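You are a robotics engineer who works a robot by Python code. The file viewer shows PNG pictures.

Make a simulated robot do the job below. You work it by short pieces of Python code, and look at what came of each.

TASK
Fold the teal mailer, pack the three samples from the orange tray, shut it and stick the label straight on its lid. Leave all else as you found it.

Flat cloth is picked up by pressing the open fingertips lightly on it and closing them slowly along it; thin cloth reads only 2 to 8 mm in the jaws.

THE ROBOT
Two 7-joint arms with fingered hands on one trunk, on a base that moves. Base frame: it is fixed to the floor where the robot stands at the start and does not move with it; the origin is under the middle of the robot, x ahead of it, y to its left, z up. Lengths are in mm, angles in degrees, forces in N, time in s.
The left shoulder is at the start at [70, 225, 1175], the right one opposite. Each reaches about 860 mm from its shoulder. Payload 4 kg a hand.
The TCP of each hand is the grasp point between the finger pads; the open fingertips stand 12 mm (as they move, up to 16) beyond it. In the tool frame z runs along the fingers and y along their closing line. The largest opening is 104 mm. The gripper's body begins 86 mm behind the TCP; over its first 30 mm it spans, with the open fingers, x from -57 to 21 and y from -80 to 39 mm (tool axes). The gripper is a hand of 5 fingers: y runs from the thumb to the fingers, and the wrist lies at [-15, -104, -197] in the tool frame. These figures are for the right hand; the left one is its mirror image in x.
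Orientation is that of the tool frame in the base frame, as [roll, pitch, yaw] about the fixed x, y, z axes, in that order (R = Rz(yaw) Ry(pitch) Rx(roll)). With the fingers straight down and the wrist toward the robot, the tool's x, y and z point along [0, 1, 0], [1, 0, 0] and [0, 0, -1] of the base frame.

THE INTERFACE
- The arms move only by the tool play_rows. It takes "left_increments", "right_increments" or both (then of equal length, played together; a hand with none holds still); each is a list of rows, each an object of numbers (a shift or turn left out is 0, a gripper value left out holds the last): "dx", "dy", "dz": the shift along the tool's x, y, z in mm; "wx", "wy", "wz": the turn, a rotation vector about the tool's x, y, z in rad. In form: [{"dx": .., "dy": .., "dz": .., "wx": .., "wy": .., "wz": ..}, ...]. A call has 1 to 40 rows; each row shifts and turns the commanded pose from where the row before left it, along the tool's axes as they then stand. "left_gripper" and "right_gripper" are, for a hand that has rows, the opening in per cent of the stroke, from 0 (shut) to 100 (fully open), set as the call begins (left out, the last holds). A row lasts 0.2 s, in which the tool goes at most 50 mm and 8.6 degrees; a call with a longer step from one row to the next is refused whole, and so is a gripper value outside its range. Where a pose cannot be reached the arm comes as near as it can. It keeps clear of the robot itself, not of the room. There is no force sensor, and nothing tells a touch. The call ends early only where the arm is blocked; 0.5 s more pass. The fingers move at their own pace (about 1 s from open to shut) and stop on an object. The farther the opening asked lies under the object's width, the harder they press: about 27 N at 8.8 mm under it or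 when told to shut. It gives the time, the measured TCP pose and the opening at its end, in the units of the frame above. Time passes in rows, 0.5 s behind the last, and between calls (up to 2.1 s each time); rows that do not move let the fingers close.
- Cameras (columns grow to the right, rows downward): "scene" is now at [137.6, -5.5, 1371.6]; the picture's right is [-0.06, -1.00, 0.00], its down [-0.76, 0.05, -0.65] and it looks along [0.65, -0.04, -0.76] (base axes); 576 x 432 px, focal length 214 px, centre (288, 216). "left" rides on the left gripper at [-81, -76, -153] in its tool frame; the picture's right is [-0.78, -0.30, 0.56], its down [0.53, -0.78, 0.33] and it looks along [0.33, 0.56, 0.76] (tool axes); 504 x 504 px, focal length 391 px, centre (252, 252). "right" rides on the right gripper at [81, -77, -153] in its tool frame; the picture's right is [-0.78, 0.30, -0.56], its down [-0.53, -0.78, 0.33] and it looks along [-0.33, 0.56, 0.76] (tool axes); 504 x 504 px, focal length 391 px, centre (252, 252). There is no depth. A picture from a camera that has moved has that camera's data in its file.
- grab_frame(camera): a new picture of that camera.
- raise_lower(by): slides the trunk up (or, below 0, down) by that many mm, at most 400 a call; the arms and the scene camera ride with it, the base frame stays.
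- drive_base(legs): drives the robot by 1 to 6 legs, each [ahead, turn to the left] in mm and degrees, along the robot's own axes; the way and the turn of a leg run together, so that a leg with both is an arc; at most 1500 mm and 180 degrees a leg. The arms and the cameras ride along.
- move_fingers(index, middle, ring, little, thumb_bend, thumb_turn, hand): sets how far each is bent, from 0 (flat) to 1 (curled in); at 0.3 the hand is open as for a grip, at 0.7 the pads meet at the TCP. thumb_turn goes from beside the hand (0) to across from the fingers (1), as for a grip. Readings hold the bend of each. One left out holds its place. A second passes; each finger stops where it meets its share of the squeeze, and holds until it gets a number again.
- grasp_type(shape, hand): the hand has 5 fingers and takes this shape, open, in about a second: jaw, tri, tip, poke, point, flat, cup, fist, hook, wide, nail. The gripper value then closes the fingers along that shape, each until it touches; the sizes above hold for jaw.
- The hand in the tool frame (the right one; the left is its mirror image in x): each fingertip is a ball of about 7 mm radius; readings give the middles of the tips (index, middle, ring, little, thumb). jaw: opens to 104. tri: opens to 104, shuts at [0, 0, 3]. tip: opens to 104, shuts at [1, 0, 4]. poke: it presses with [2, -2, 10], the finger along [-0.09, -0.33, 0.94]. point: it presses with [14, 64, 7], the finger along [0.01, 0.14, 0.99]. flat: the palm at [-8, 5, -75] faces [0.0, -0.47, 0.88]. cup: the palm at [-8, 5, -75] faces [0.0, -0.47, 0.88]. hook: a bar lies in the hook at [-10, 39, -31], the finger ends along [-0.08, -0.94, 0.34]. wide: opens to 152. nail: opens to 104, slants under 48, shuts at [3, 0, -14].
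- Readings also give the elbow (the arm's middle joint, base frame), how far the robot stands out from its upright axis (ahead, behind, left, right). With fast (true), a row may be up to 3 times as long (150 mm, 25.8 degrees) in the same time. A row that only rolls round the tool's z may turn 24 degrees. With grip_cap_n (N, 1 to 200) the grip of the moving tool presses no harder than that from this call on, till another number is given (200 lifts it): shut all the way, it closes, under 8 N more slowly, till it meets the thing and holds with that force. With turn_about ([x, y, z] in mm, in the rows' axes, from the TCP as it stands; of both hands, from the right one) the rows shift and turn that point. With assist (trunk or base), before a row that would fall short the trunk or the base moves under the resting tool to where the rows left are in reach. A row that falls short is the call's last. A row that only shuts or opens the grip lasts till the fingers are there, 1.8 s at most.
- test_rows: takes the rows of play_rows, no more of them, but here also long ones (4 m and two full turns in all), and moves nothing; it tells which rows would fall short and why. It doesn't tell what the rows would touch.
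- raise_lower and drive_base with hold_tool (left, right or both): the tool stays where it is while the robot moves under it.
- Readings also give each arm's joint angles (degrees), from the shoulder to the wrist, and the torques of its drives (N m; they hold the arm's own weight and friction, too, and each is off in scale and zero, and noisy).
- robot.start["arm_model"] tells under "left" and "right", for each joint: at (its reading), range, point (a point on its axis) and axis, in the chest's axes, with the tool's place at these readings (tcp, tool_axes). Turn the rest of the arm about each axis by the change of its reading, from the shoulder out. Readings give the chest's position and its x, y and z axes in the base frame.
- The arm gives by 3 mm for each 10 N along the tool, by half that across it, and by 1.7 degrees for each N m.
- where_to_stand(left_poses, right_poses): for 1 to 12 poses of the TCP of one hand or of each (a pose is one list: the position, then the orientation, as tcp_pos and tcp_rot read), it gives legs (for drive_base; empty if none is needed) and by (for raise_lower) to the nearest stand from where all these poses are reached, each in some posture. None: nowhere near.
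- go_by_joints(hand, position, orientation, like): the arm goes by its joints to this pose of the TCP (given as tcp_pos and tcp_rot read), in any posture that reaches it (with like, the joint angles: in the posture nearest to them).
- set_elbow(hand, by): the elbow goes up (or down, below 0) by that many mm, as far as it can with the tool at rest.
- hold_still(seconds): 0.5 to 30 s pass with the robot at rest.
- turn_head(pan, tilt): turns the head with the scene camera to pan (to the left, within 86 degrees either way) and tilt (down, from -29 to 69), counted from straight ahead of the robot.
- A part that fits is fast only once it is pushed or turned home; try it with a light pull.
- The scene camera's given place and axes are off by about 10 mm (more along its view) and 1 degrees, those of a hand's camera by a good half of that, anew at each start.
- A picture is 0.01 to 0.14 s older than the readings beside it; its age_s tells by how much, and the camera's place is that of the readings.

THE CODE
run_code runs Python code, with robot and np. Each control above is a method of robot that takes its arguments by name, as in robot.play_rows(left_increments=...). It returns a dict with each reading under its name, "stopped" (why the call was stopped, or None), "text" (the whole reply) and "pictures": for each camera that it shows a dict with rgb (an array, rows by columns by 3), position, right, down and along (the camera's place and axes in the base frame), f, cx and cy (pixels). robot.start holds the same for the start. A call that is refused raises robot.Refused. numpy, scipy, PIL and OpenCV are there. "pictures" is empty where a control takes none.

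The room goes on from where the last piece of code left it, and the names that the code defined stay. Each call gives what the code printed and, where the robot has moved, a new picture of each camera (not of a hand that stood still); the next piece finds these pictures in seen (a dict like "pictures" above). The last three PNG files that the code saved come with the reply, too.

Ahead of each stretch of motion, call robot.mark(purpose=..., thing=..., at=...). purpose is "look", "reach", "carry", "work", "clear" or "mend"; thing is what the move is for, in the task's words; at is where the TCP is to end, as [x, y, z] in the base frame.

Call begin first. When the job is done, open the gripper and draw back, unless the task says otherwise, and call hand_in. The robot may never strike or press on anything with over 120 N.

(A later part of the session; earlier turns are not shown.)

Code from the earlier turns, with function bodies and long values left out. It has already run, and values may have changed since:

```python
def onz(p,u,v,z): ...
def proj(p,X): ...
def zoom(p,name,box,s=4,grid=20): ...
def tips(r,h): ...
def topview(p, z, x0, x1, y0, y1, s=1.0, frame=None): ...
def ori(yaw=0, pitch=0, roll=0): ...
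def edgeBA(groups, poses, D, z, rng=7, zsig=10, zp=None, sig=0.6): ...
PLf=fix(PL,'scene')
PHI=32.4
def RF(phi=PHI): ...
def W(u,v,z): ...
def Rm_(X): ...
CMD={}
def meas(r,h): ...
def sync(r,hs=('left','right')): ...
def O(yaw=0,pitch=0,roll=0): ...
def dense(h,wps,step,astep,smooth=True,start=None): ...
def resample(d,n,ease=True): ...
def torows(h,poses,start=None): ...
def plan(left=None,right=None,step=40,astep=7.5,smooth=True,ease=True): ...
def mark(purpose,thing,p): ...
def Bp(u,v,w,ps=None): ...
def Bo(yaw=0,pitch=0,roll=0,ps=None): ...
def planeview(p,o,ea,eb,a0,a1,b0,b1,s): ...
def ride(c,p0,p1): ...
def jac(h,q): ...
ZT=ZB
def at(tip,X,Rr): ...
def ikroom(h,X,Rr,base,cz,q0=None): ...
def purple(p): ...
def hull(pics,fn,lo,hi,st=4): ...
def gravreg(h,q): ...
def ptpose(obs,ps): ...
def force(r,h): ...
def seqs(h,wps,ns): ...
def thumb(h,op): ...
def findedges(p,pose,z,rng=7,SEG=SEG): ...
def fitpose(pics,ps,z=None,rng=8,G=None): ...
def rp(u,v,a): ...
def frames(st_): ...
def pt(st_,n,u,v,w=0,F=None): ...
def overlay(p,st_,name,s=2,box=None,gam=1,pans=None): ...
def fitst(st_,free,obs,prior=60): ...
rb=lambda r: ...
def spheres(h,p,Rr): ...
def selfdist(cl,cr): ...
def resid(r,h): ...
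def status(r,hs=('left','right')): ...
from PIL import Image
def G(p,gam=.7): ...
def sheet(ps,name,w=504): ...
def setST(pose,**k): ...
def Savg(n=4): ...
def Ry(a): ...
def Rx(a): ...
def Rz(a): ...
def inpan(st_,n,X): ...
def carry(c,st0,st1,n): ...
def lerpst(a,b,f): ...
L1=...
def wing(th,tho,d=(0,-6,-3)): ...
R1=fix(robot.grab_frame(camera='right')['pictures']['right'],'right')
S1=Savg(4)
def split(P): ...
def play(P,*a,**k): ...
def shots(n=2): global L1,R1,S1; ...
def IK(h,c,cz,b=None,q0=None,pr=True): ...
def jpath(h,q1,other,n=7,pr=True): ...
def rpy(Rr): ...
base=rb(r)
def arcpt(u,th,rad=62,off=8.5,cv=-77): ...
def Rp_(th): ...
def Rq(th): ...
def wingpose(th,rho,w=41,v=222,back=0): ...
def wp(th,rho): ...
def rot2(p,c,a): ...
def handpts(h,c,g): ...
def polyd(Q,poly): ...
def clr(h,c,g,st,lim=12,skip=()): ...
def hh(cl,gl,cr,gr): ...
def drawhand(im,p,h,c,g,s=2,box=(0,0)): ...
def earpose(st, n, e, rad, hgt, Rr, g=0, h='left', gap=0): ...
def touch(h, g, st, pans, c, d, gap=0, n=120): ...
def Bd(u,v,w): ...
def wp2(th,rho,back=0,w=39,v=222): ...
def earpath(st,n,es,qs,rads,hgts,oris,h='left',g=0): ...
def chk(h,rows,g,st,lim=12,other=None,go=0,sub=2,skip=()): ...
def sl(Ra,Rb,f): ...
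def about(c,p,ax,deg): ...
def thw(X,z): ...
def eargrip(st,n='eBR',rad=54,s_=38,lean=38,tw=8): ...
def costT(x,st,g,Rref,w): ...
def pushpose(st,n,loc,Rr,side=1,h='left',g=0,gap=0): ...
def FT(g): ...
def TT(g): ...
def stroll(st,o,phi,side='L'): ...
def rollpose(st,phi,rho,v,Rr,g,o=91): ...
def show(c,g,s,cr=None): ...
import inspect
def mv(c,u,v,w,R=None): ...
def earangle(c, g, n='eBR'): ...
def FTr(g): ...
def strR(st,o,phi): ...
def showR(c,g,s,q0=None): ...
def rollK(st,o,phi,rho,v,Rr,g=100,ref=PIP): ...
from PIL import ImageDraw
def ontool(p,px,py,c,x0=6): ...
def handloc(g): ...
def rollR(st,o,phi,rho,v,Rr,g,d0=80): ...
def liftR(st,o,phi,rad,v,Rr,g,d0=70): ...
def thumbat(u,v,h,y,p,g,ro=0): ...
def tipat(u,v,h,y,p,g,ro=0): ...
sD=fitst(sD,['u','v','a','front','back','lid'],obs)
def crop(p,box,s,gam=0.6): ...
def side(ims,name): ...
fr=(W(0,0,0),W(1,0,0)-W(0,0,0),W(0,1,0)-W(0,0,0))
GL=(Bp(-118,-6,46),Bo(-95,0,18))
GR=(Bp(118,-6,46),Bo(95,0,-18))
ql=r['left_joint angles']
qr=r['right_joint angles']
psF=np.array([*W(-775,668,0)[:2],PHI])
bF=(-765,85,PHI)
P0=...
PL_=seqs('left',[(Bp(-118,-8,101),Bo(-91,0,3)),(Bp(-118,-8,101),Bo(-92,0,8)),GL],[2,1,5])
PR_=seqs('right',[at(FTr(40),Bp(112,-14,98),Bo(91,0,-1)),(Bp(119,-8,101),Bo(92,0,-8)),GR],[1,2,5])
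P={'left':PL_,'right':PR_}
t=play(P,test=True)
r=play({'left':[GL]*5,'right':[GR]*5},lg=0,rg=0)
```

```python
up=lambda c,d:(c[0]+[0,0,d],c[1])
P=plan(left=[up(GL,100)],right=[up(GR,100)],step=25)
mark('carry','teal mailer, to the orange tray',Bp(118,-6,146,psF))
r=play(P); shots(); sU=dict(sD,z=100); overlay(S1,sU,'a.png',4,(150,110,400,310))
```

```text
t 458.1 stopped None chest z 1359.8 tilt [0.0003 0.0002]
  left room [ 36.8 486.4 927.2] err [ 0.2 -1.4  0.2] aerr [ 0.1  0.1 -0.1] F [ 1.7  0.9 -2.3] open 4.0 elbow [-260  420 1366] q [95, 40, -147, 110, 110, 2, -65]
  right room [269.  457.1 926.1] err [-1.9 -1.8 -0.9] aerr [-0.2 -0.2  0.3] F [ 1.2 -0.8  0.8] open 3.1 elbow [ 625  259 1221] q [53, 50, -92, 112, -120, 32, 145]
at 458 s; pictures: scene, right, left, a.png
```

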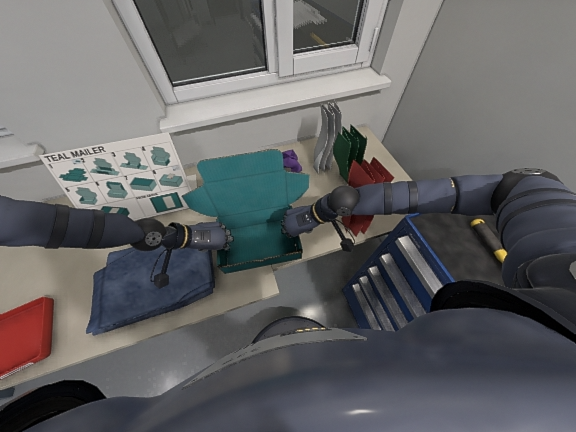

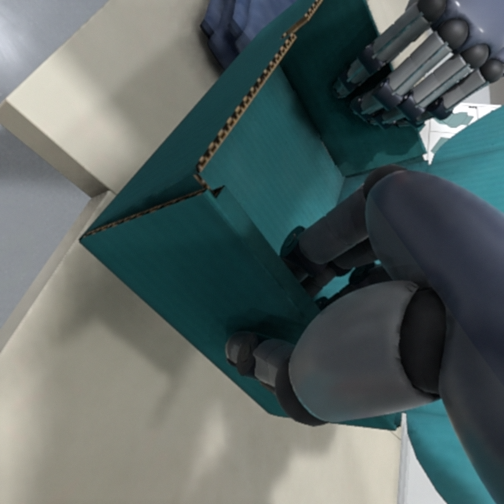

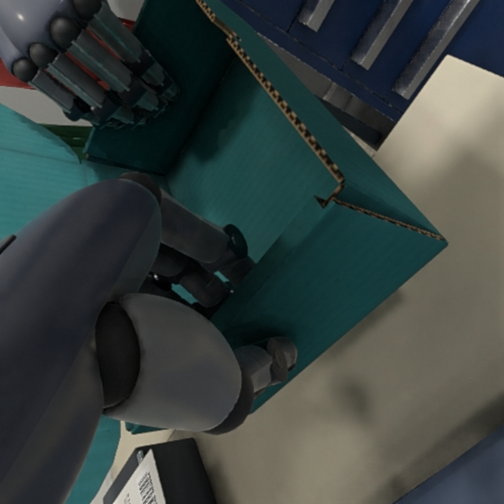

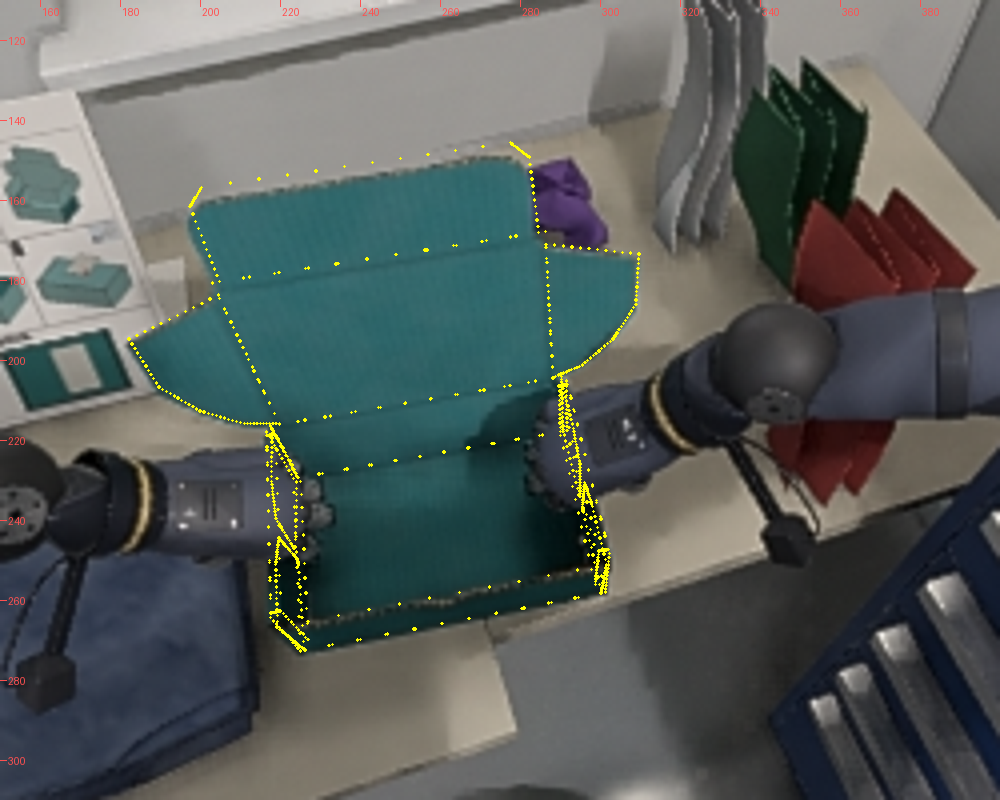

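```python
print([Rm_(onz(PLf,*px,0)).round().astype(int).tolist() for px in [(60,237),(0,300),(0,431),(110,400)]])
def drive(legs,**k):
    global base
    r=robot.drive_base(legs=legs,**k); sync(r); x,y,hd=r['robot x, y, heading']; q=Rm_(np.array([x,y,0.])); base=(q[0],q[1],hd)
    print('t',r['time_s'],'stopped',r['stopped'],'base',np.round(base,1),'room heading',round(hd-PHI,1)); return r
offL=CMD['left'][0]-meas(r,'left')[0]; relLR=(CMD['left'][1].T@(CMD['right'][0]-CMD['left'][0]),CMD['left'][1].T@CMD['right'][1])
Rb0,tb0=frames(sU)['base']; boxinL=(CMD['left'][1].T@(tb0-CMD['left'][0]),CMD['left'][1].T@Rb0)
r=drive([[0,95.5],[915,0],[0,-90]]); print(r['text'][:300])
shots(); crop(S1,(0,0,576,432),2,1).save('a.png')
```

```text
[[-2524, 372, 0], [-2178, -136, 0], [-1280, -404, 0], [-933, -104, 0]]
t 471.2 stopped None base [-798.9   50.7   32.3] room heading -0.1
time_s: 471.2
left_tcp_pos: [-100.2, 1050.2, 927.0]
left_tcp_rot: [-179.6, -18.2, 25.7]
left_opening: 3.3
left_shape: jaw
left_bend: [0.7, 0.7, 0.7, 0.71, 0.67, 1.0]
left_fingertips: [[-6.8, 7.6, 4.0], [10.6, 7.9, 4.2], [27.1, 5.9, 0.4], [42.4, 4.8, -12.4], [-1.0, -10.1, 2.3]]
left_joint angles: [95
at 471 s; pictures: scene, right, left, a.png
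```

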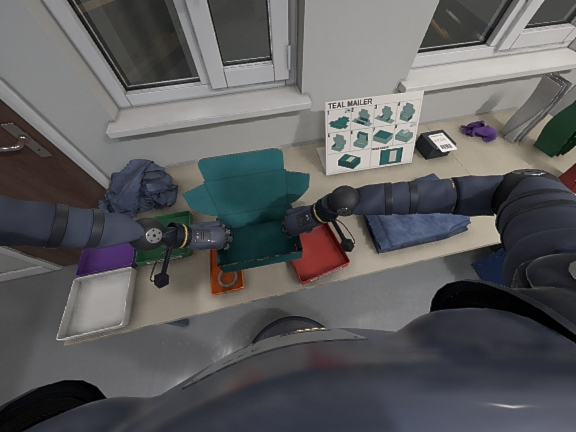

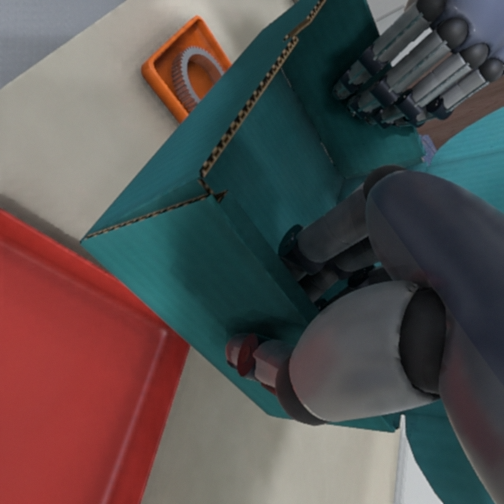

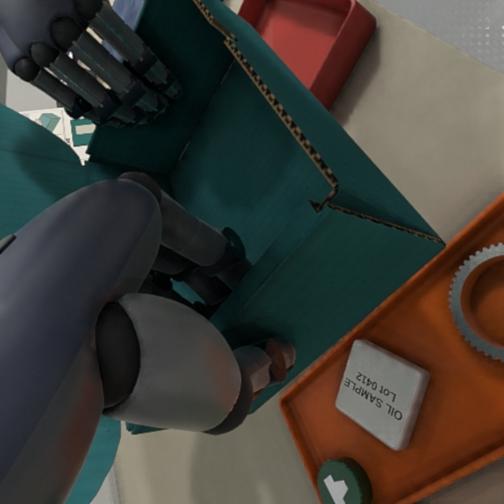

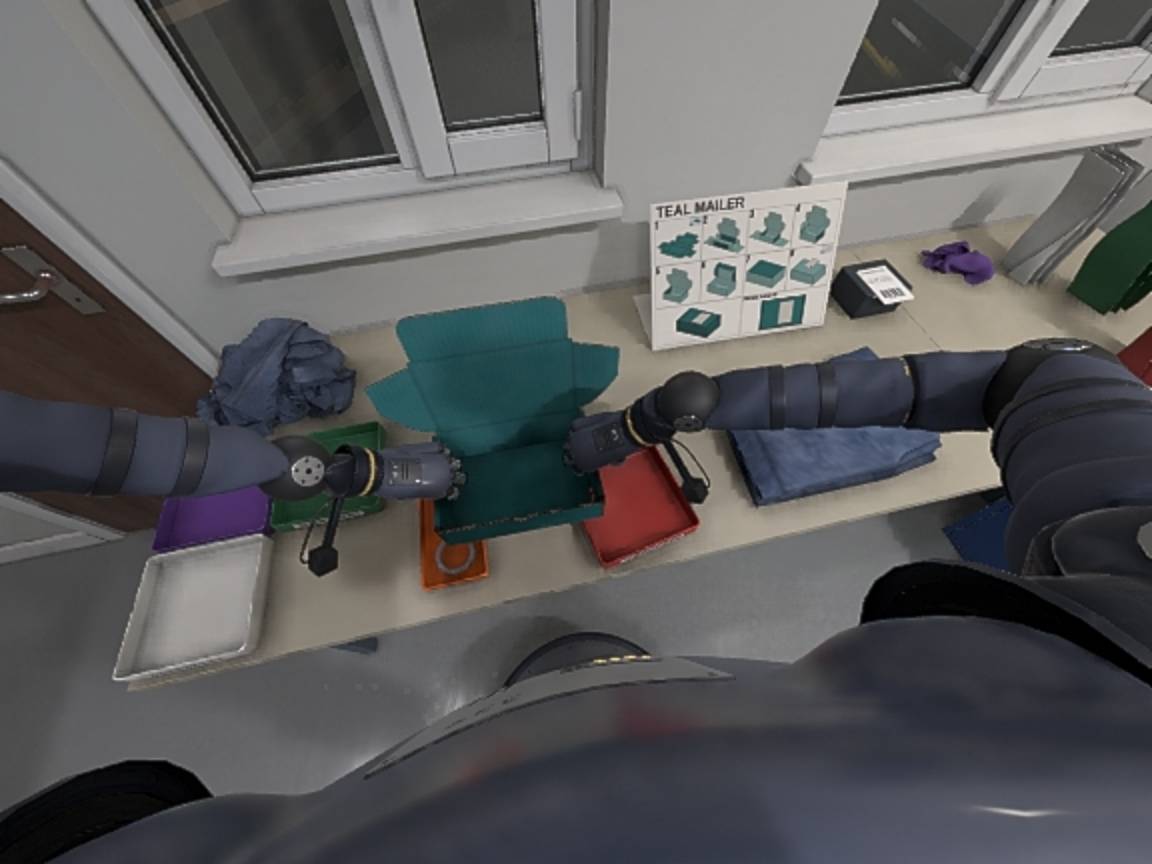

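```python
LT1,RT1,ST1=L1,R1,S1
def topv(p,z,u0,u1,v0,v1,s,name=None,g=50):
    im=Image.fromarray(np.clip(topview(p,z,u0,u1,v0,v1,s,fr),0,255).astype(np.uint8)); d=ImageDraw.Draw(im)
    us=range(int(np.ceil(u0/g))*g,int(u1),g); vs=range(int(np.ceil(v0/g))*g,int(v1),g)
    for u in us: d.text(((u-u0)*s,2),str(u),fill=(255,255,0))
    for v in vs: d.text((2,(v1-v)*s),str(v),fill=(255,255,0))
    for u in us:
        for v in vs: x,y=(u-u0)*s,(v1-v)*s; d.ellipse([x-1,y-1,x+1,y+1],fill=(255,255,0))
    if name: im.save(name)
    return im
topv(S1,790,-1150,-450,300,900,1.5,'a.png'); topv(L1,792,-1080,-880,350,680,3,'b.png',20); topv(R1,812,-1080,-500,300,700,1.8,'c.png')
```

```text
at 471 s; pictures: a.png, b.png, c.png
```

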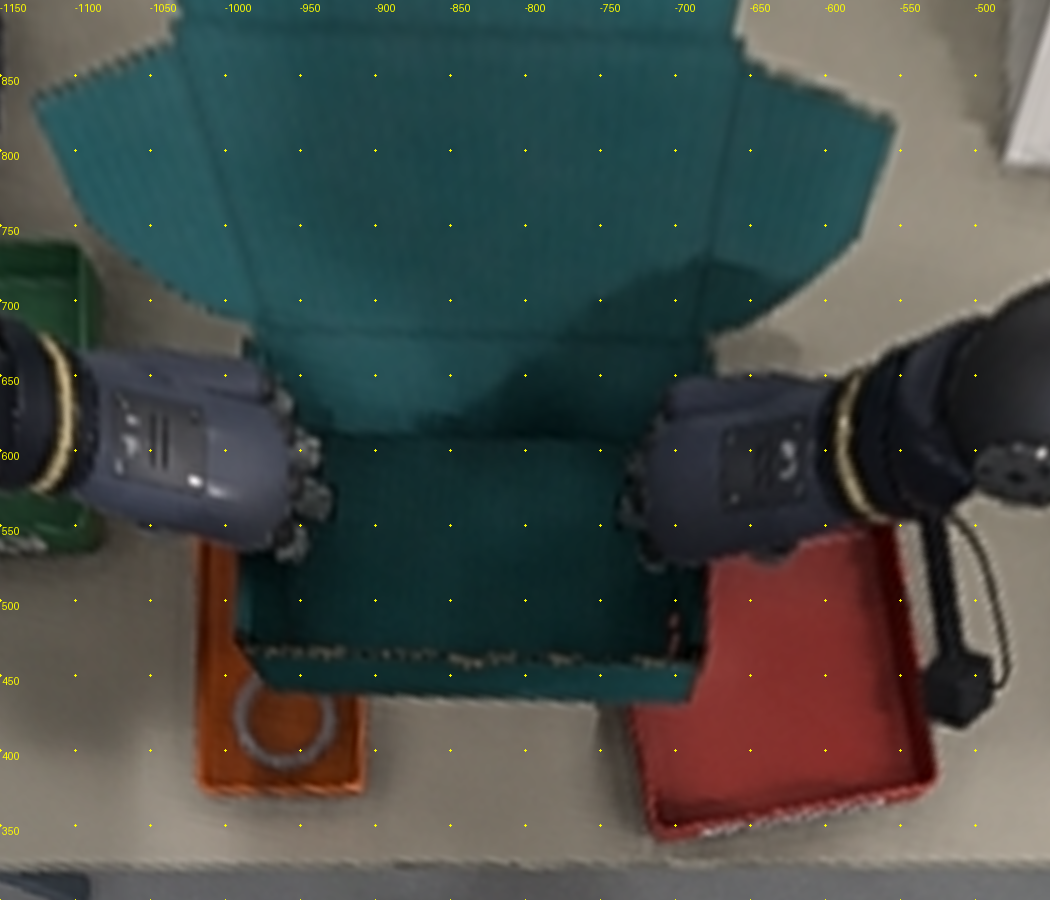

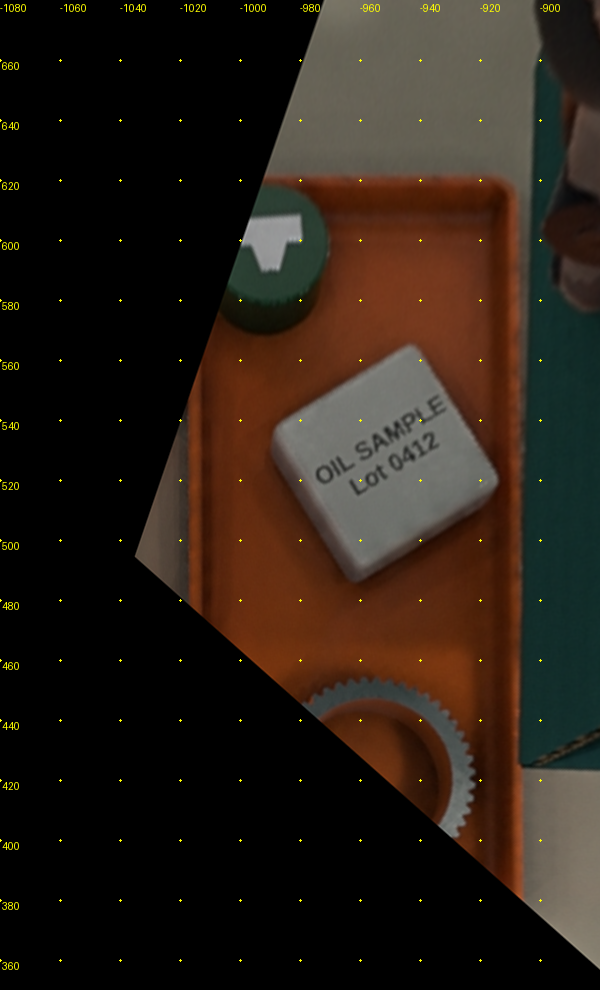

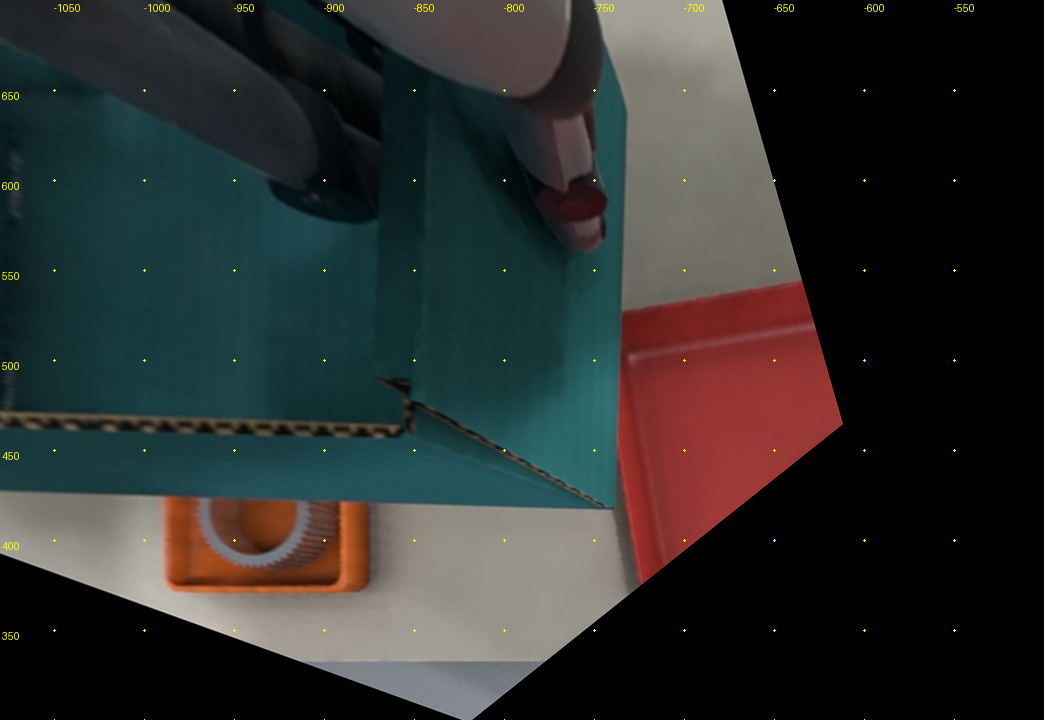

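```python
cl,cr=CMD['left'],CMD['right']
tb=cl[0]+cl[1]@boxinL[0]; Rb=cl[1]@boxinL[1]; print(Rm_(tb).round(1), np.degrees(np.arctan2(Rb[1,1],Rb[0,1]))-PHI)
dl=W(-752,648,ZT-1)-tb
mvw=lambda c,d:(c[0]+d,c[1])
def both(ds): return dict(left=[mvw(cl,d) for d in ds],right=[mvw(cr,d) for d in ds])
ds=[dl*[.75,.75,.1],dl*[1,1,.55],dl+[0,0,8],dl]
P={h:seqs(h,[w[:3],w[3]],[8,2]) for h,w in both(ds).items()}
t=play(P,test=True); assert 'short' not in t['text']
mark('carry','teal mailer, beside the orange tray',cr[0]+dl)
r=play(P); shots(); sE=dict(sD,u=-752,v=648,a=-1.6); overlay(S1,sE,'a.png',4,(150,110,400,310))
```

```text
[-822.6  481.1  880.3] -1.5764622307972687
10 rows: every row is in reach
left fingertips at the last pose, as now bent (base frame): [[77.0, 1070.0, 822.0], [91.0, 1077.0, 828.0], [104.0, 1085.0, 837.0], [113.0, 1091.0, 853.0], [73.0, 1089.0, 826.0]]
right fingertips at the last pose, as now bent (base frame): [[187.0, 882.0, 820.0], [201.0, 891.0, 826.0], [214.0, 899.0, 834.0], [222.0, 903.0, 850.0], [203.0, 870.0, 823.0]]
t 473.7 stopped None chest z 1357.2 tilt [0.0002 0.0001]
  left room [-868.5  642.7  828.6] err [ 1.3 -2.3  1.9] aerr [-0.  -0.1 -0. ] F [ 2.  -0.  -0.5] open 3.3 elbow [-1115   395  1204] q [62, 19, -105, 51, 132, -30, -104]
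  right room [-636.3  637.2  826. ] err [ 0.9 -0.5 -0.1] aerr [ 0.  -0.1 -0.1] F [-2.  -0.4  0.1] open 1.8 elbow [-424  348 1171] q [50, 30, -79, 55, -68, 40, 77]
at 474 s; pictures: scene, right, left, a.png
```

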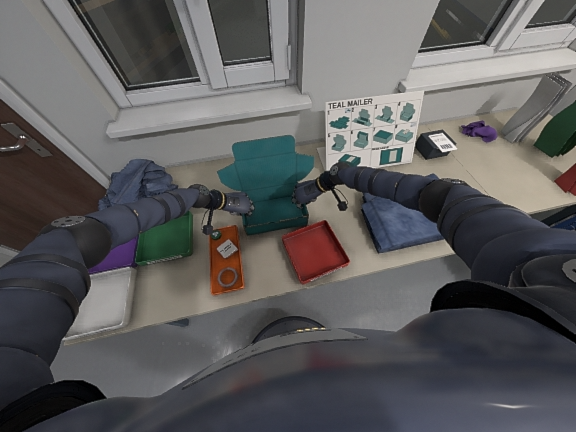

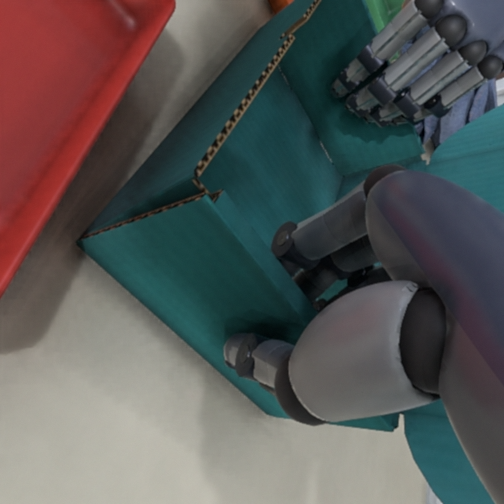

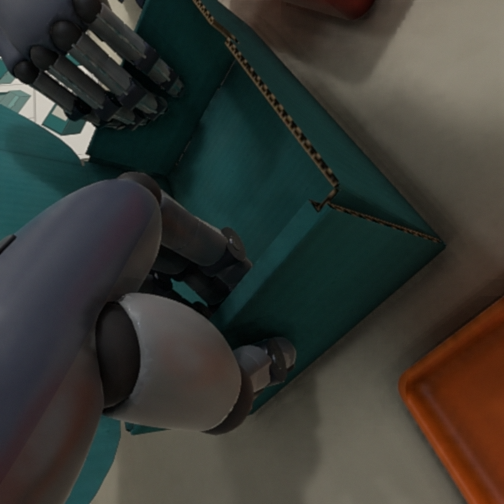

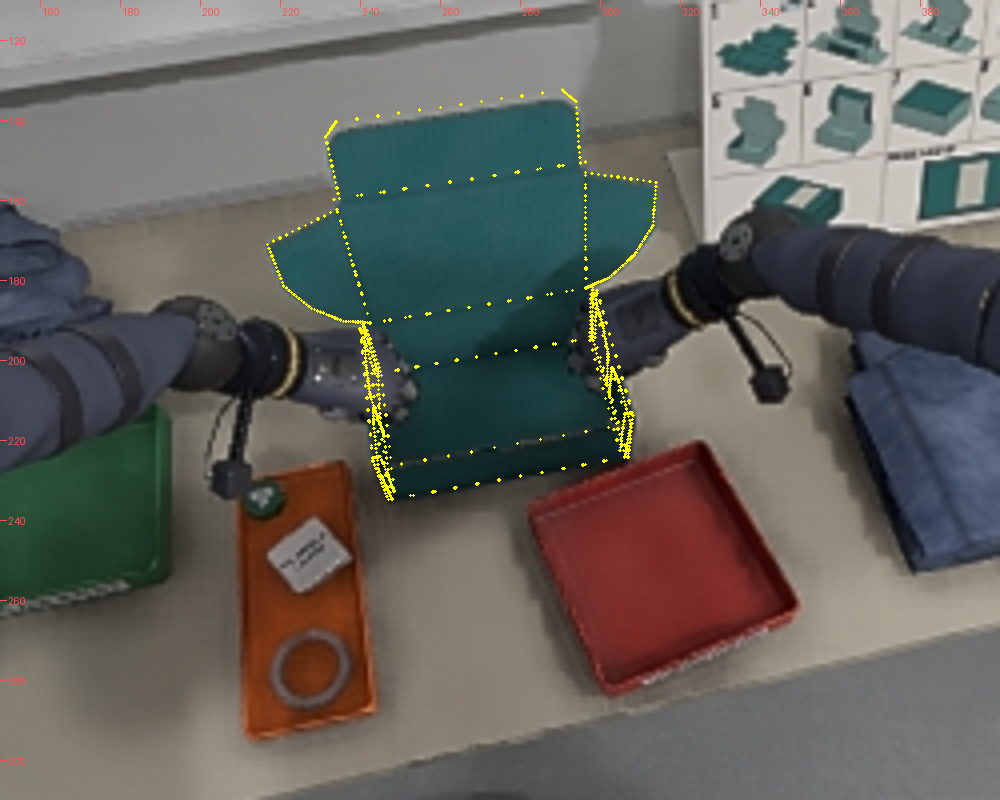

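```python
pose=np.array([*W(sE['u'],sE['v'],0)[:2],sE['a']+PHI]); LT2,RT2,ST2=L1,R1,S1
zoom(dict(rgb=np.clip((LT1['rgb']/255.)**0.6*255,0,255)),'a.png',(270,200,504,504),4)
zoom(dict(rgb=np.clip((RT1['rgb']/255.)**0.8*255,0,255)),'b.png',(130,5,250,130),7)
zoom(S1,'c.png',(195,215,260,300),11,10)
print(Rm_(LT1['position']).round(),Rm_(RT1['position']).round(),Rm_(S1['position']).round())
```

```text
[-1017.   370.  1047.] [-629.  355. 1037.] [-789.  169. 1533.]
at 474 s; pictures: a.png, b.png, c.png
```

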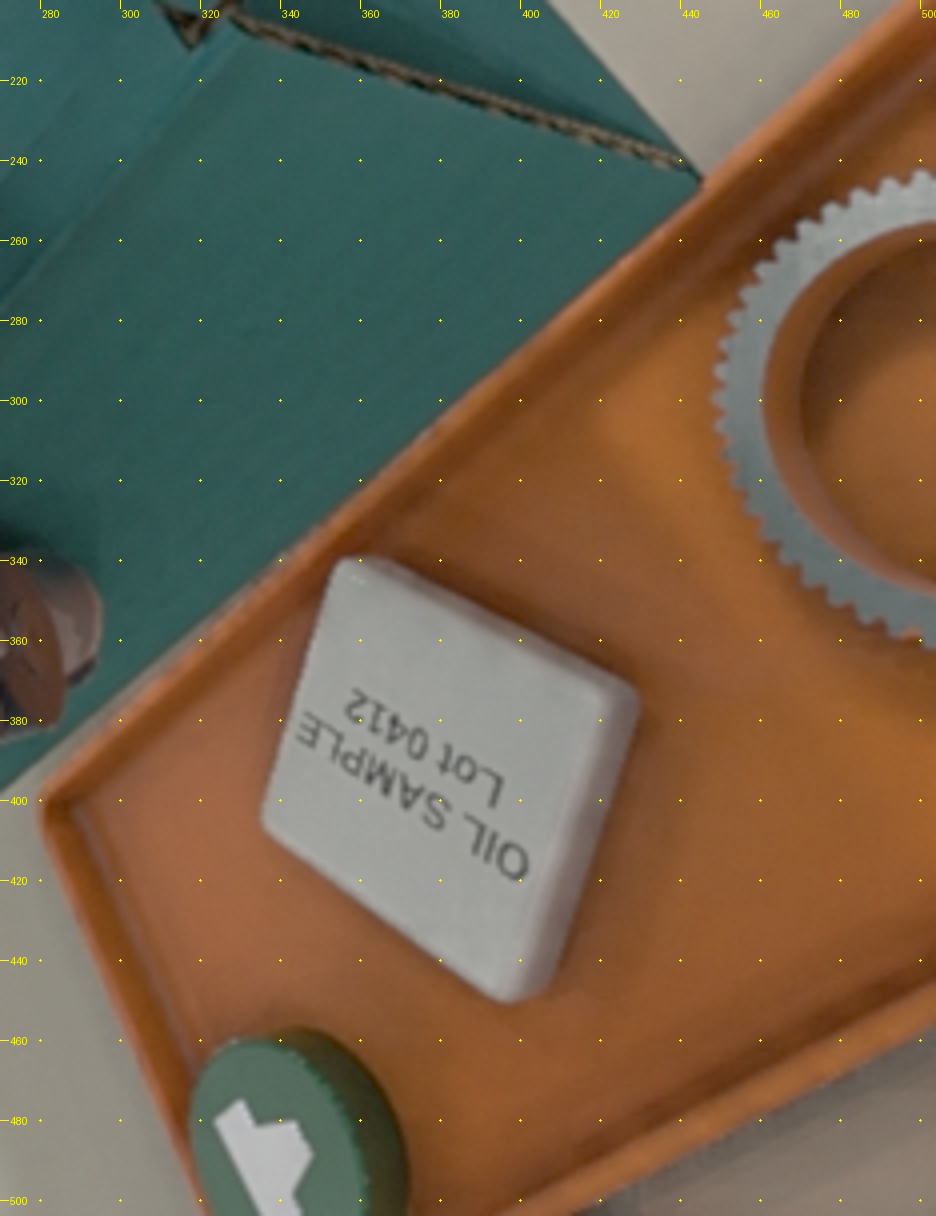

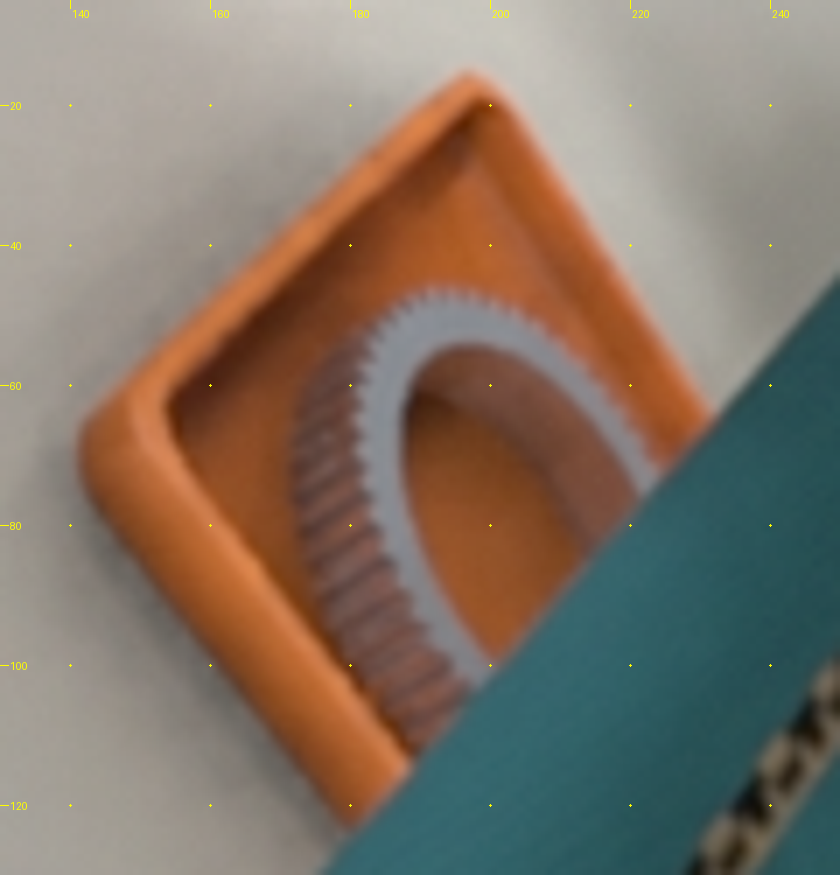

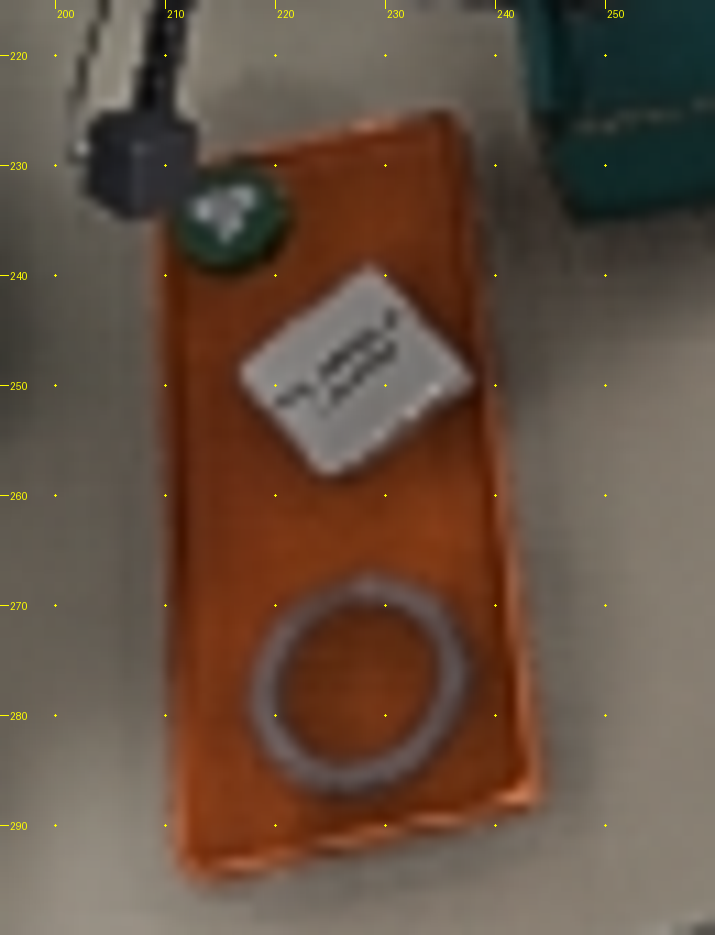

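```python
def rz(p,px,z): return Rm_(onz(p,*px,z))
def vert(p,top,bot,zb):
    B=onz(p,*bot,zb); best=min(np.arange(0,40,.2),key=lambda h:np.linalg.norm(proj(p,B+[0,0,h])-top)); return Rm_(B).round(1),round(best,1),np.linalg.norm(proj(p,B+[0,0,best])-top).round(1)
print('ring inner wall R',vert(RT1,(218,72),(211,77),783), 'outer',vert(RT1,(182.5,74),(172.5,82),783))
print('ring inner wall L',vert(LT1,(461,300),(470,297),783))
print('packet',vert(LT1,(421,381),(429,378),783),vert(LT1,(397,450),(407,446),783))
print('disc',vert(LT1,(361,493),(372,489),783))
print('tray rim out',vert(RT1,(152,69),(143,74),780),'in',vert(LT1,(283,403),(290,401),783))
for z in(790,794): print(z,'packet top',[rz(LT1,px,z).round(1)[:2].tolist() for px in [(355,339),(423,374),(397,452),(334,406)]])
def fitcirc(P):
    P=np.array(P)[:,:2]; A=np.c_[2*P,np.ones(len(P))]; s=np.linalg.lstsq(A,(P**2).sum(1),rcond=None)[0]; return s[:2].round(1),np.sqrt(s[2]+s[0]**2+s[1]**2).round(1)
for z in(796,799,802):
    print(z,'ring inner L',fitcirc([rz(LT1,px,z) for px in [(504,255.5),(480,263),(466,279),(460.5,298),(465,320),(480,338),(503,348)]]),'R',fitcirc([rz(RT1,px,z) for px in [(221,76),(212,62),(197,54),(189,59),(187.5,70),(191,85),(199,101)]]),'S',fitcirc([rz(S1,px,z) for px in [(228,268),(236.5,276),(226.5,286),(218.5,278)]]))
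    print('   disc top',fitcirc([rz(LT1,px,z) for px in [(317,480),(321,466),(332,459.5),(345,464),(357,478),(362,497),(319,495)]]))
print('tray corners',rz(LT1,(280,401),792).round(),rz(LT2,(399,382),792).round(),rz(RT1,(197,15),792).round(),rz(RT1,(149,63),792).round(),rz(LT1,(504,446),792).round(),rz(LT1,(394,504),792).round())
```

```text
ring inner wall R (array([-988.7,  423.9,  783. ]), np.float64(10.6), np.float64(0.6)) outer (array([-933.9,  399.9,  783. ]), np.float64(14.8), np.float64(1.2))
ring inner wall L (array([-938. ,  437.3,  783. ]), np.float64(12.2), np.float64(4.5))
packet (array([-962.2,  492.1,  783. ]), np.float64(11.0), np.float64(2.0)) (array([-988.3,  533.8,  783. ]), np.float64(13.0), np.float64(0.7))
disc (array([-999.4,  577.3,  783. ]), np.float64(13.0), np.float64(0.5))
tray rim out (array([-912. ,  378.6,  780. ]), np.float64(11.6), np.float64(1.2)) in (array([-912.7,  614.8,  783. ]), np.float64(9.0), np.float64(1.0))
790 packet top [[-912.2, 520.3], [-959.7, 490.7], [-989.0, 538.6], [-941.2, 568.0]]
794 packet top [[-913.9, 518.0], [-960.6, 488.8], [-989.5, 536.0], [-942.4, 564.9]]
796 ring inner L (array([-956.7,  419.6]), np.float64(26.3)) R (array([-960.5,  421.4]), np.float64(26.7)) S (array([-959. ,  420.6]), np.float64(31.1))
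   disc top (array([-991. ,  595.2]), np.float64(20.3))
799 ring inner L (array([-957.4,  419. ]), np.float64(26.0)) R (array([-956.3,  420.6]), np.float64(26.4)) S (array([-958.4,  419.6]), np.float64(31.0))
   disc top (array([-991.3,  592.5]), np.float64(20.1))
802 ring inner L (array([-958.2,  418.4]), np.float64(25.7)) R (array([-952.2,  419.8]), np.float64(26.1)) S (array([-957.7,  418.6]), np.float64(30.8))
   disc top (array([-991.6,  589.8]), np.float64(19.8))
tray corners [-910.  617.  792.] [-908.  619.  792.] [-1015.   373.   792.] [-913.  375.  792.] [-1013.   475.   792.] [-1013.   560.   792.]
at 474 s; pictures: none, as the robot has not moved
```

```python
Ro=lambda y=0,p=0,ro=0: ori(PHI+y,p,ro)
cl,cr=CMD['left'],CMD['right']
PK=np.array([-951.7,526.5]); GP=(W(PK[0]+1.5,PK[1]+0.9,795.5),Ro(31.3))
wl=[up(cl,30),(cl[0]+W(-5,-8,62),sl(cl[1],GP[1],0.12)),(W(-935,570,895),sl(cl[1],GP[1],0.55)),(W(-950,530,862),sl(cl[1],GP[1],0.9)),up(GP,35)]
RREST=(W(-505,560,925),Bo(75,0,-12))
wr=[up(cr,30),up(cr,62),RREST]
rl=plan(left=wl,astep=8.3)['left']; rr_=seqs('right',[wr],[10]); rr_+= [rr_[-1]]*(len(rl)-10)
chk('left',rl,70,sE,12,rr_,34); chk('right',rr_[:10],34,sE,12)
P={'left':rl,'right':rr_}
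t=play(P,test=True)
```

```text
0 [-118   -7   61] {} (126, 'ring1', 'ring1') wrist [-977  610 1035]
1 [-119   -9   87] {} (129, 'ring1', 'ring1') wrist [-978  599 1059]
2 [-122  -14  102] {} (134, 'idx1', 'mid1') wrist [-979  582 1073]
3 [-129  -22  108] {} (159, 'idx1', 'mid1') wrist [-981  563 1078]
4 [-137  -32  109] {} (189, 'idx1', 'mid1') wrist [-983  543 1078]
5 [-145  -41  110] {} (220, 'idx1', 'idx1') wrist [-984  523 1078]
6 [-154  -51  111] {} (252, 'idx1', 'idx1') wrist [-984  504 1078]
7 [-162  -61  112] {} (285, 'idx0', 'idx1') wrist [-983  487 1079]
8 [-171  -71  113] {} (319, 'idx0', 'idx1') wrist [-981  471 1080]
9 [-178  -81  113] {} (320, 'cam', 'idx0') wrist [-977  458 1080]
10 [-183  -89  109] {} (310, 'cam', 'idx0') wrist [-970  447 1077]
11 [-185  -96  103] {} (299, 'cam', 'idx0') wrist [-960  438 1072]
12 [-188 -103   98] {} (289, 'cam', 'idx0') wrist [-951  432 1068]
13 [-190 -110   92] {} (281, 'cam', 'idx0') wrist [-941  427 1063]
14 [-193 -117   86] {} (275, 'cam', 'idx0') wrist [-932  423 1059]
15 [-194 -123   76] {} (269, 'cam', 'idx0') wrist [-923  423 1051]
16 [-195 -125   58] {} (265, 'cam', 'idx0') wrist [-913  428 1035]
17 [-195 -126   49] {} (264, 'cam', 'idx0') wrist [-909  431 1028]
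0 [115  -7  56] {'oR': (9, 'thT')}  wrist [-530  598 1029]
1 [115  -7  81] {'oR': (9, 'thT'), 'tR': (11, 'thT')}  wrist [-530  598 1054]
2 [116  -8 105] {}  wrist [-529  597 1077]
3 [135 -18 113] {}  wrist [-513  584 1086]
4 [156 -29 118] {}  wrist [-494  569 1092]
5 [177 -41 124] {}  wrist [-476  554 1099]
6 [198 -53 130] {}  wrist [-457  540 1105]
7 [219 -64 136] {}  wrist [-439  526 1111]
8 [240 -76 141] {}  wrist [-421  511 1118]
9 [249 -81 144] {}  wrist [-413  505 1121]
18 rows: every row is in reach
left fingertips at the last pose, as now bent (base frame): [[-55.0, 1089.0, 828.0], [-70.0, 1096.0, 828.0], [-86.0, 1102.0, 832.0], [-99.0, 1107.0, 845.0], [-68.0, 1074.0, 829.0]]
right fingertips at the last pose, as now bent (base frame): [[191.0, 730.0, 919.0], [210.0, 735.0, 923.0], [225.0, 738.0, 931.0], [237.0, 739.0, 945.0], [203.0, 714.0, 922.0]]
at 474 s; pictures: scene
```

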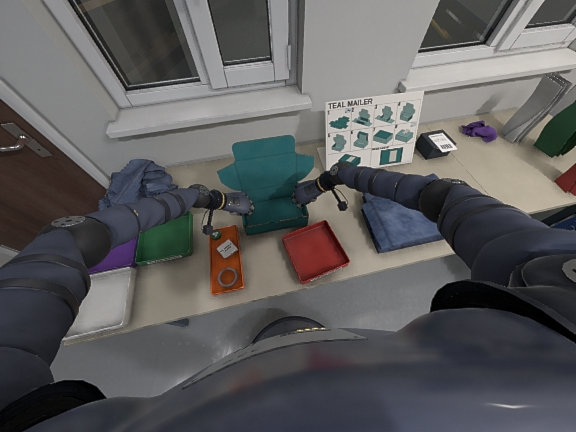

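```python
P={'left':[cl]+rl,'right':[cr]+rr_}
mark('reach','oil sample packet in the orange tray',GP[0])
r=play(P,lg=70,rg=38); shots(); LT3=L1
topv(L1,795,-1040,-880,380,650,3.5,'b.png',20)
print([Rm_(x).round(1).tolist() for x in tips(r,'left')])
```

```text
t 480.2 stopped None chest z 1357.3 tilt [0.0001 0.    ]
  left room [-949.9  525.6  830.2] err [ 0.3 -1.8 -0.3] aerr [0.1 0.1 0.1] F [-0.3 -0.6  0.6] open 73.7 elbow [-1109   195  1048] q [11, 18, -43, 94, -16, -80, 77]
  right room [-505.4  556.4  923.7] err [-0.4 -3.6 -1.3] aerr [-0.   0.  -0.1] F [ 0.6 -0.7  1. ] open 39.4 elbow [-286  258 1262] q [54, 64, -85, 91, -75, 32, 110]
[[-968.2, 565.5, 826.2], [-982.8, 557.4, 826.0], [-995.7, 549.1, 829.8], [-1007.7, 539.7, 842.6], [-925.9, 487.0, 827.0]]
at 480 s; pictures: scene, right, left, b.png
```

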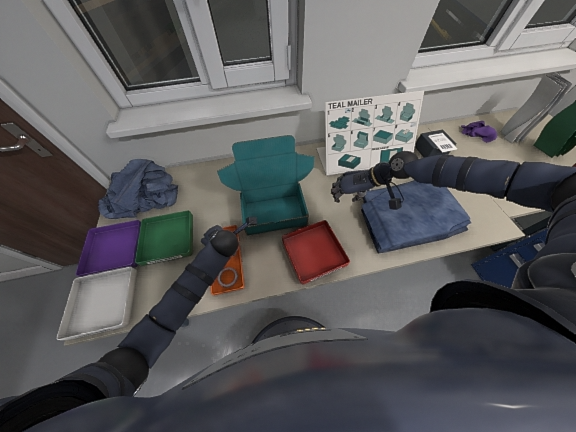

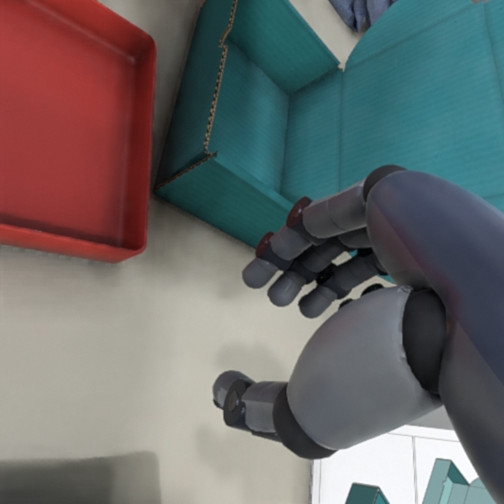

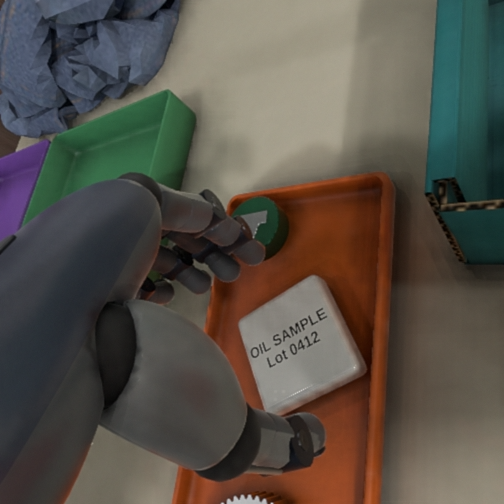

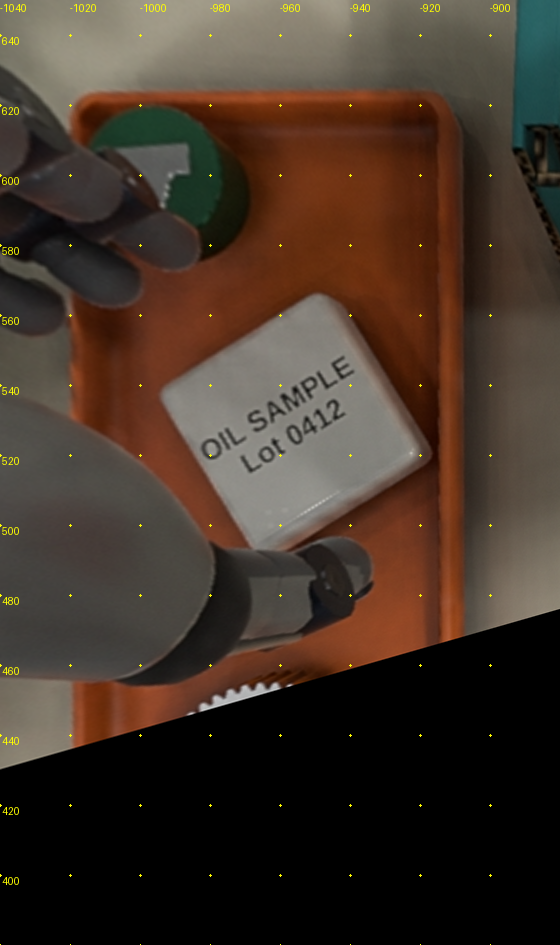

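```python
GP=(W(-952.5,528.5,796),Ro(31.5))
r=play({'left':seqs('left',[up(GP,8),GP],[2,2])})
print([Rm_(x).round(1).tolist() for x in tips(r,'left')])
r=play({'left':[GP]},lg=0,grip_cap_n=14)
print([Rm_(x).round(1).tolist() for x in tips(r,'left')]); shots()
```

```text
t 481.4 stopped None chest z 1357.3 tilt [ 0.0002 -0.0001]
  left room [-951.7  527.6  797.3] err [ 0.8 -0.9  1.3] aerr [ 0.   0.  -0.2] F [-0.3 -0.5  0. ] open 73.7 elbow [-1105   191  1046] q [11, 16, -44, 87, -17, -74, 79]
[[-969.8, 567.4, 793.2], [-984.5, 559.3, 793.0], [-997.4, 551.1, 796.8], [-1009.4, 541.7, 809.6], [-927.7, 488.9, 794.2]]
t 483.1 stopped None chest z 1357.3 tilt [ 0.0002 -0.0001]
  left room [-951.5  527.6  797.6] err [ 1.  -0.9  1.6] aerr [ 0.1  0.1 -0.2] F [-0.3 -0.3  0.3] open 48.1 elbow [-1105   191  1046] q [11, 16, -44, 87, -17, -74, 79]
[[-962.4, 557.4, 793.5], [-977.4, 548.6, 793.6], [-991.0, 539.8, 797.5], [-1001.2, 529.3, 809.1], [-932.5, 499.3, 795.0]]
at 483 s; pictures: scene, left
```

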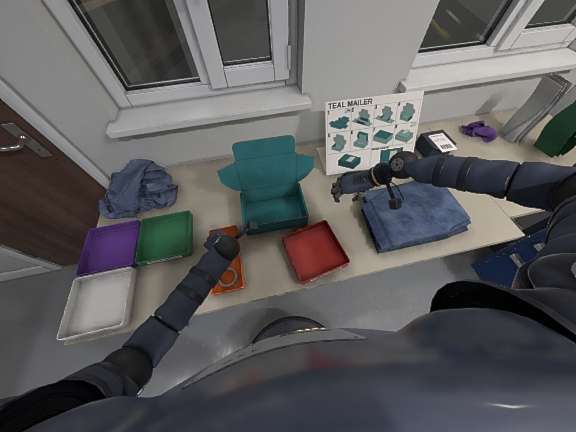

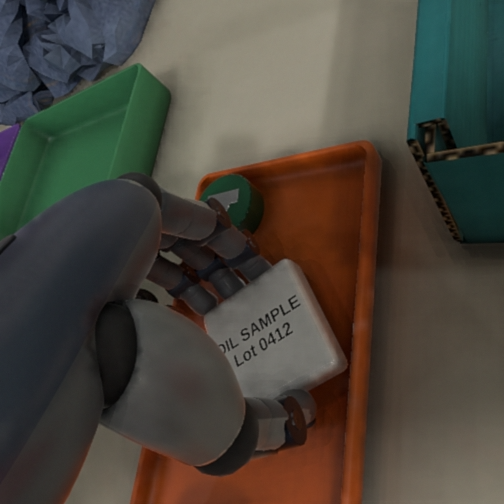

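```python
PP=(Bp(60,-4,17.5),Bo(0,0))
mark('carry','oil sample packet, into the teal mailer',PP[0])
r=play({'left':seqs('left',[up(GP,8),up(GP,30)],[2,2])}); shots(); print([Rm_(x).round(1).tolist() for x in tips(r,'left')])
```

```text
t 484.4 stopped None chest z 1357.3 tilt [0.0001 0.    ]
  left room [-953.4  527.7  828.1] err [-0.9 -0.8  2.1] aerr [ 0.1  0.1 -0.2] F [-0.3 -0.8  0.2] open 47.8 elbow [-1110   191  1048] q [11, 17, -42, 93, -16, -79, 76]
[[-964.2, 557.5, 824.0], [-979.3, 548.7, 824.1], [-992.9, 539.9, 828.0], [-1003.1, 529.4, 839.6], [-934.3, 499.4, 825.5]]
at 484 s; pictures: scene, left
```

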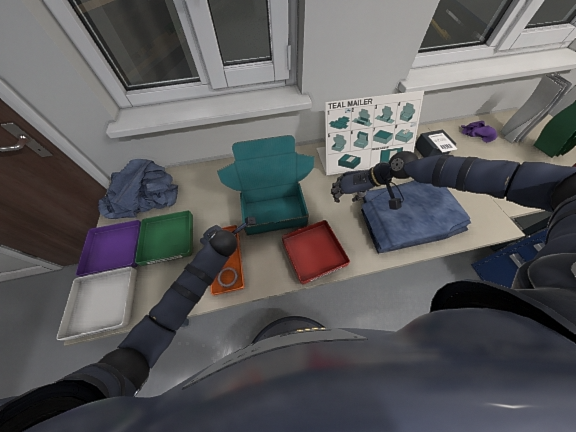

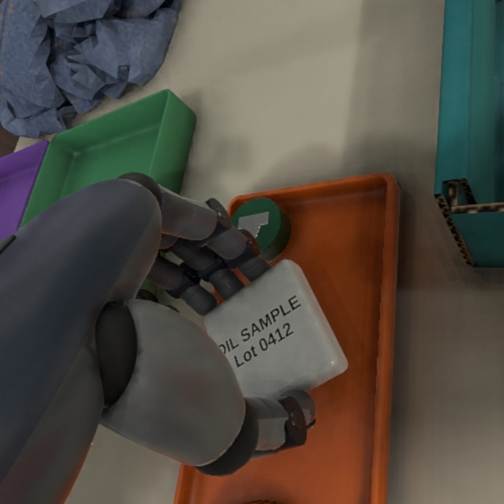

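```python
obs=[(R1,('base',122.5,-78,-1.5),(155,190)),(R1,('front',117.5,-153,0),(205,152)),(R1,('lid',-110.5,156,0),(343,68)),(R1,('front',11,-153,0),(225,46)),(L1,('front',-117.5,-153,0),(440,208)),(L1,('base',-122.5,-78,-1.5),(476,266))]
sE=fitst(sE,['u','v','a','front'],obs); pose=np.array([*W(sE['u'],sE['v'],0)[:2],sE['a']+PHI])
PP=(Bp(58,-4,15.5),Bo(0,0)); cl=CMD['left']
wl=[(W(-935,548,892),sl(cl[1],PP[1],.25)),(Bp(-70,-18,122),sl(cl[1],PP[1],.7)),(Bp(45,-6,112),PP[1]),up(PP,45),up(PP,8)]
rl=plan(left=wl,step=42)['left']; rl+= [up(PP,2.5),PP]
chk('left',rl,50,sE,20,CMD['right'],38)
t=play({'left':rl},test=True); assert 'short' not in t['text']
```

```text
{'u': -758.7, 'v': 648.0, 'a': -1.6, 'front': 84.9} res [ -0.6   1.    3.5  -5.9   1.3   1.    3.8  -2.6   3.8   0.2 -14.7   0.2]
0 [-186 -120   62] {} (262, 'cam', 'idx0') wrist [-910  436 1040]
1 [-174 -106   97] {} (254, 'cam', 'idx0') wrist [-906  446 1075]
2 [-150  -85  113] {} (234, 'cam', 'idx0') wrist [-890  464 1091]
3 [-118  -58  117] {} (205, 'cam', 'idx0') wrist [-865  489 1095]
4 [-86 -32 120] {} (179, 'cam', 'idx0') wrist [-841  513 1098]
5 [-49 -17 120] {} (148, 'cam', 'idx0') wrist [-811  528 1098]
6 [ -8 -12 117] {} (113, 'cam', 'idx0') wrist [-777  532 1095]
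7 [ 30  -7 110] {} (79, 'cam', 'idx0') wrist [-745  536 1088]
8 [52 -5 83] {} (51, 'cam', 'idx0') wrist [-725  538 1061]
9 [58 -4 42] {} (41, 'cam', 'idx0') wrist [-719  539 1020]
10 [58 -4 24] {'base': (11, 'idxT'), 'table': (13, 'idxT')} (40, 'cam', 'idx1') wrist [-719  539 1002]
11 [58 -4 18] {'base': (5, 'idxT'), 'table': (7, 'idxT')} (40, 'cam', 'idx1') wrist [-719  539  996]
12 [58 -4 16] {'base': (2, 'idxT'), 'table': (4, 'idxT')} (40, 'cam', 'idx1') wrist [-719  539  994]
13 rows: every row is in reach
left fingertips at the last pose, as now bent (base frame): [[196.0, 947.0, 794.0], [188.0, 961.0, 794.0], [179.0, 975.0, 798.0], [168.0, 986.0, 810.0], [138.0, 918.0, 795.0]]
at 484 s; pictures: scene
```

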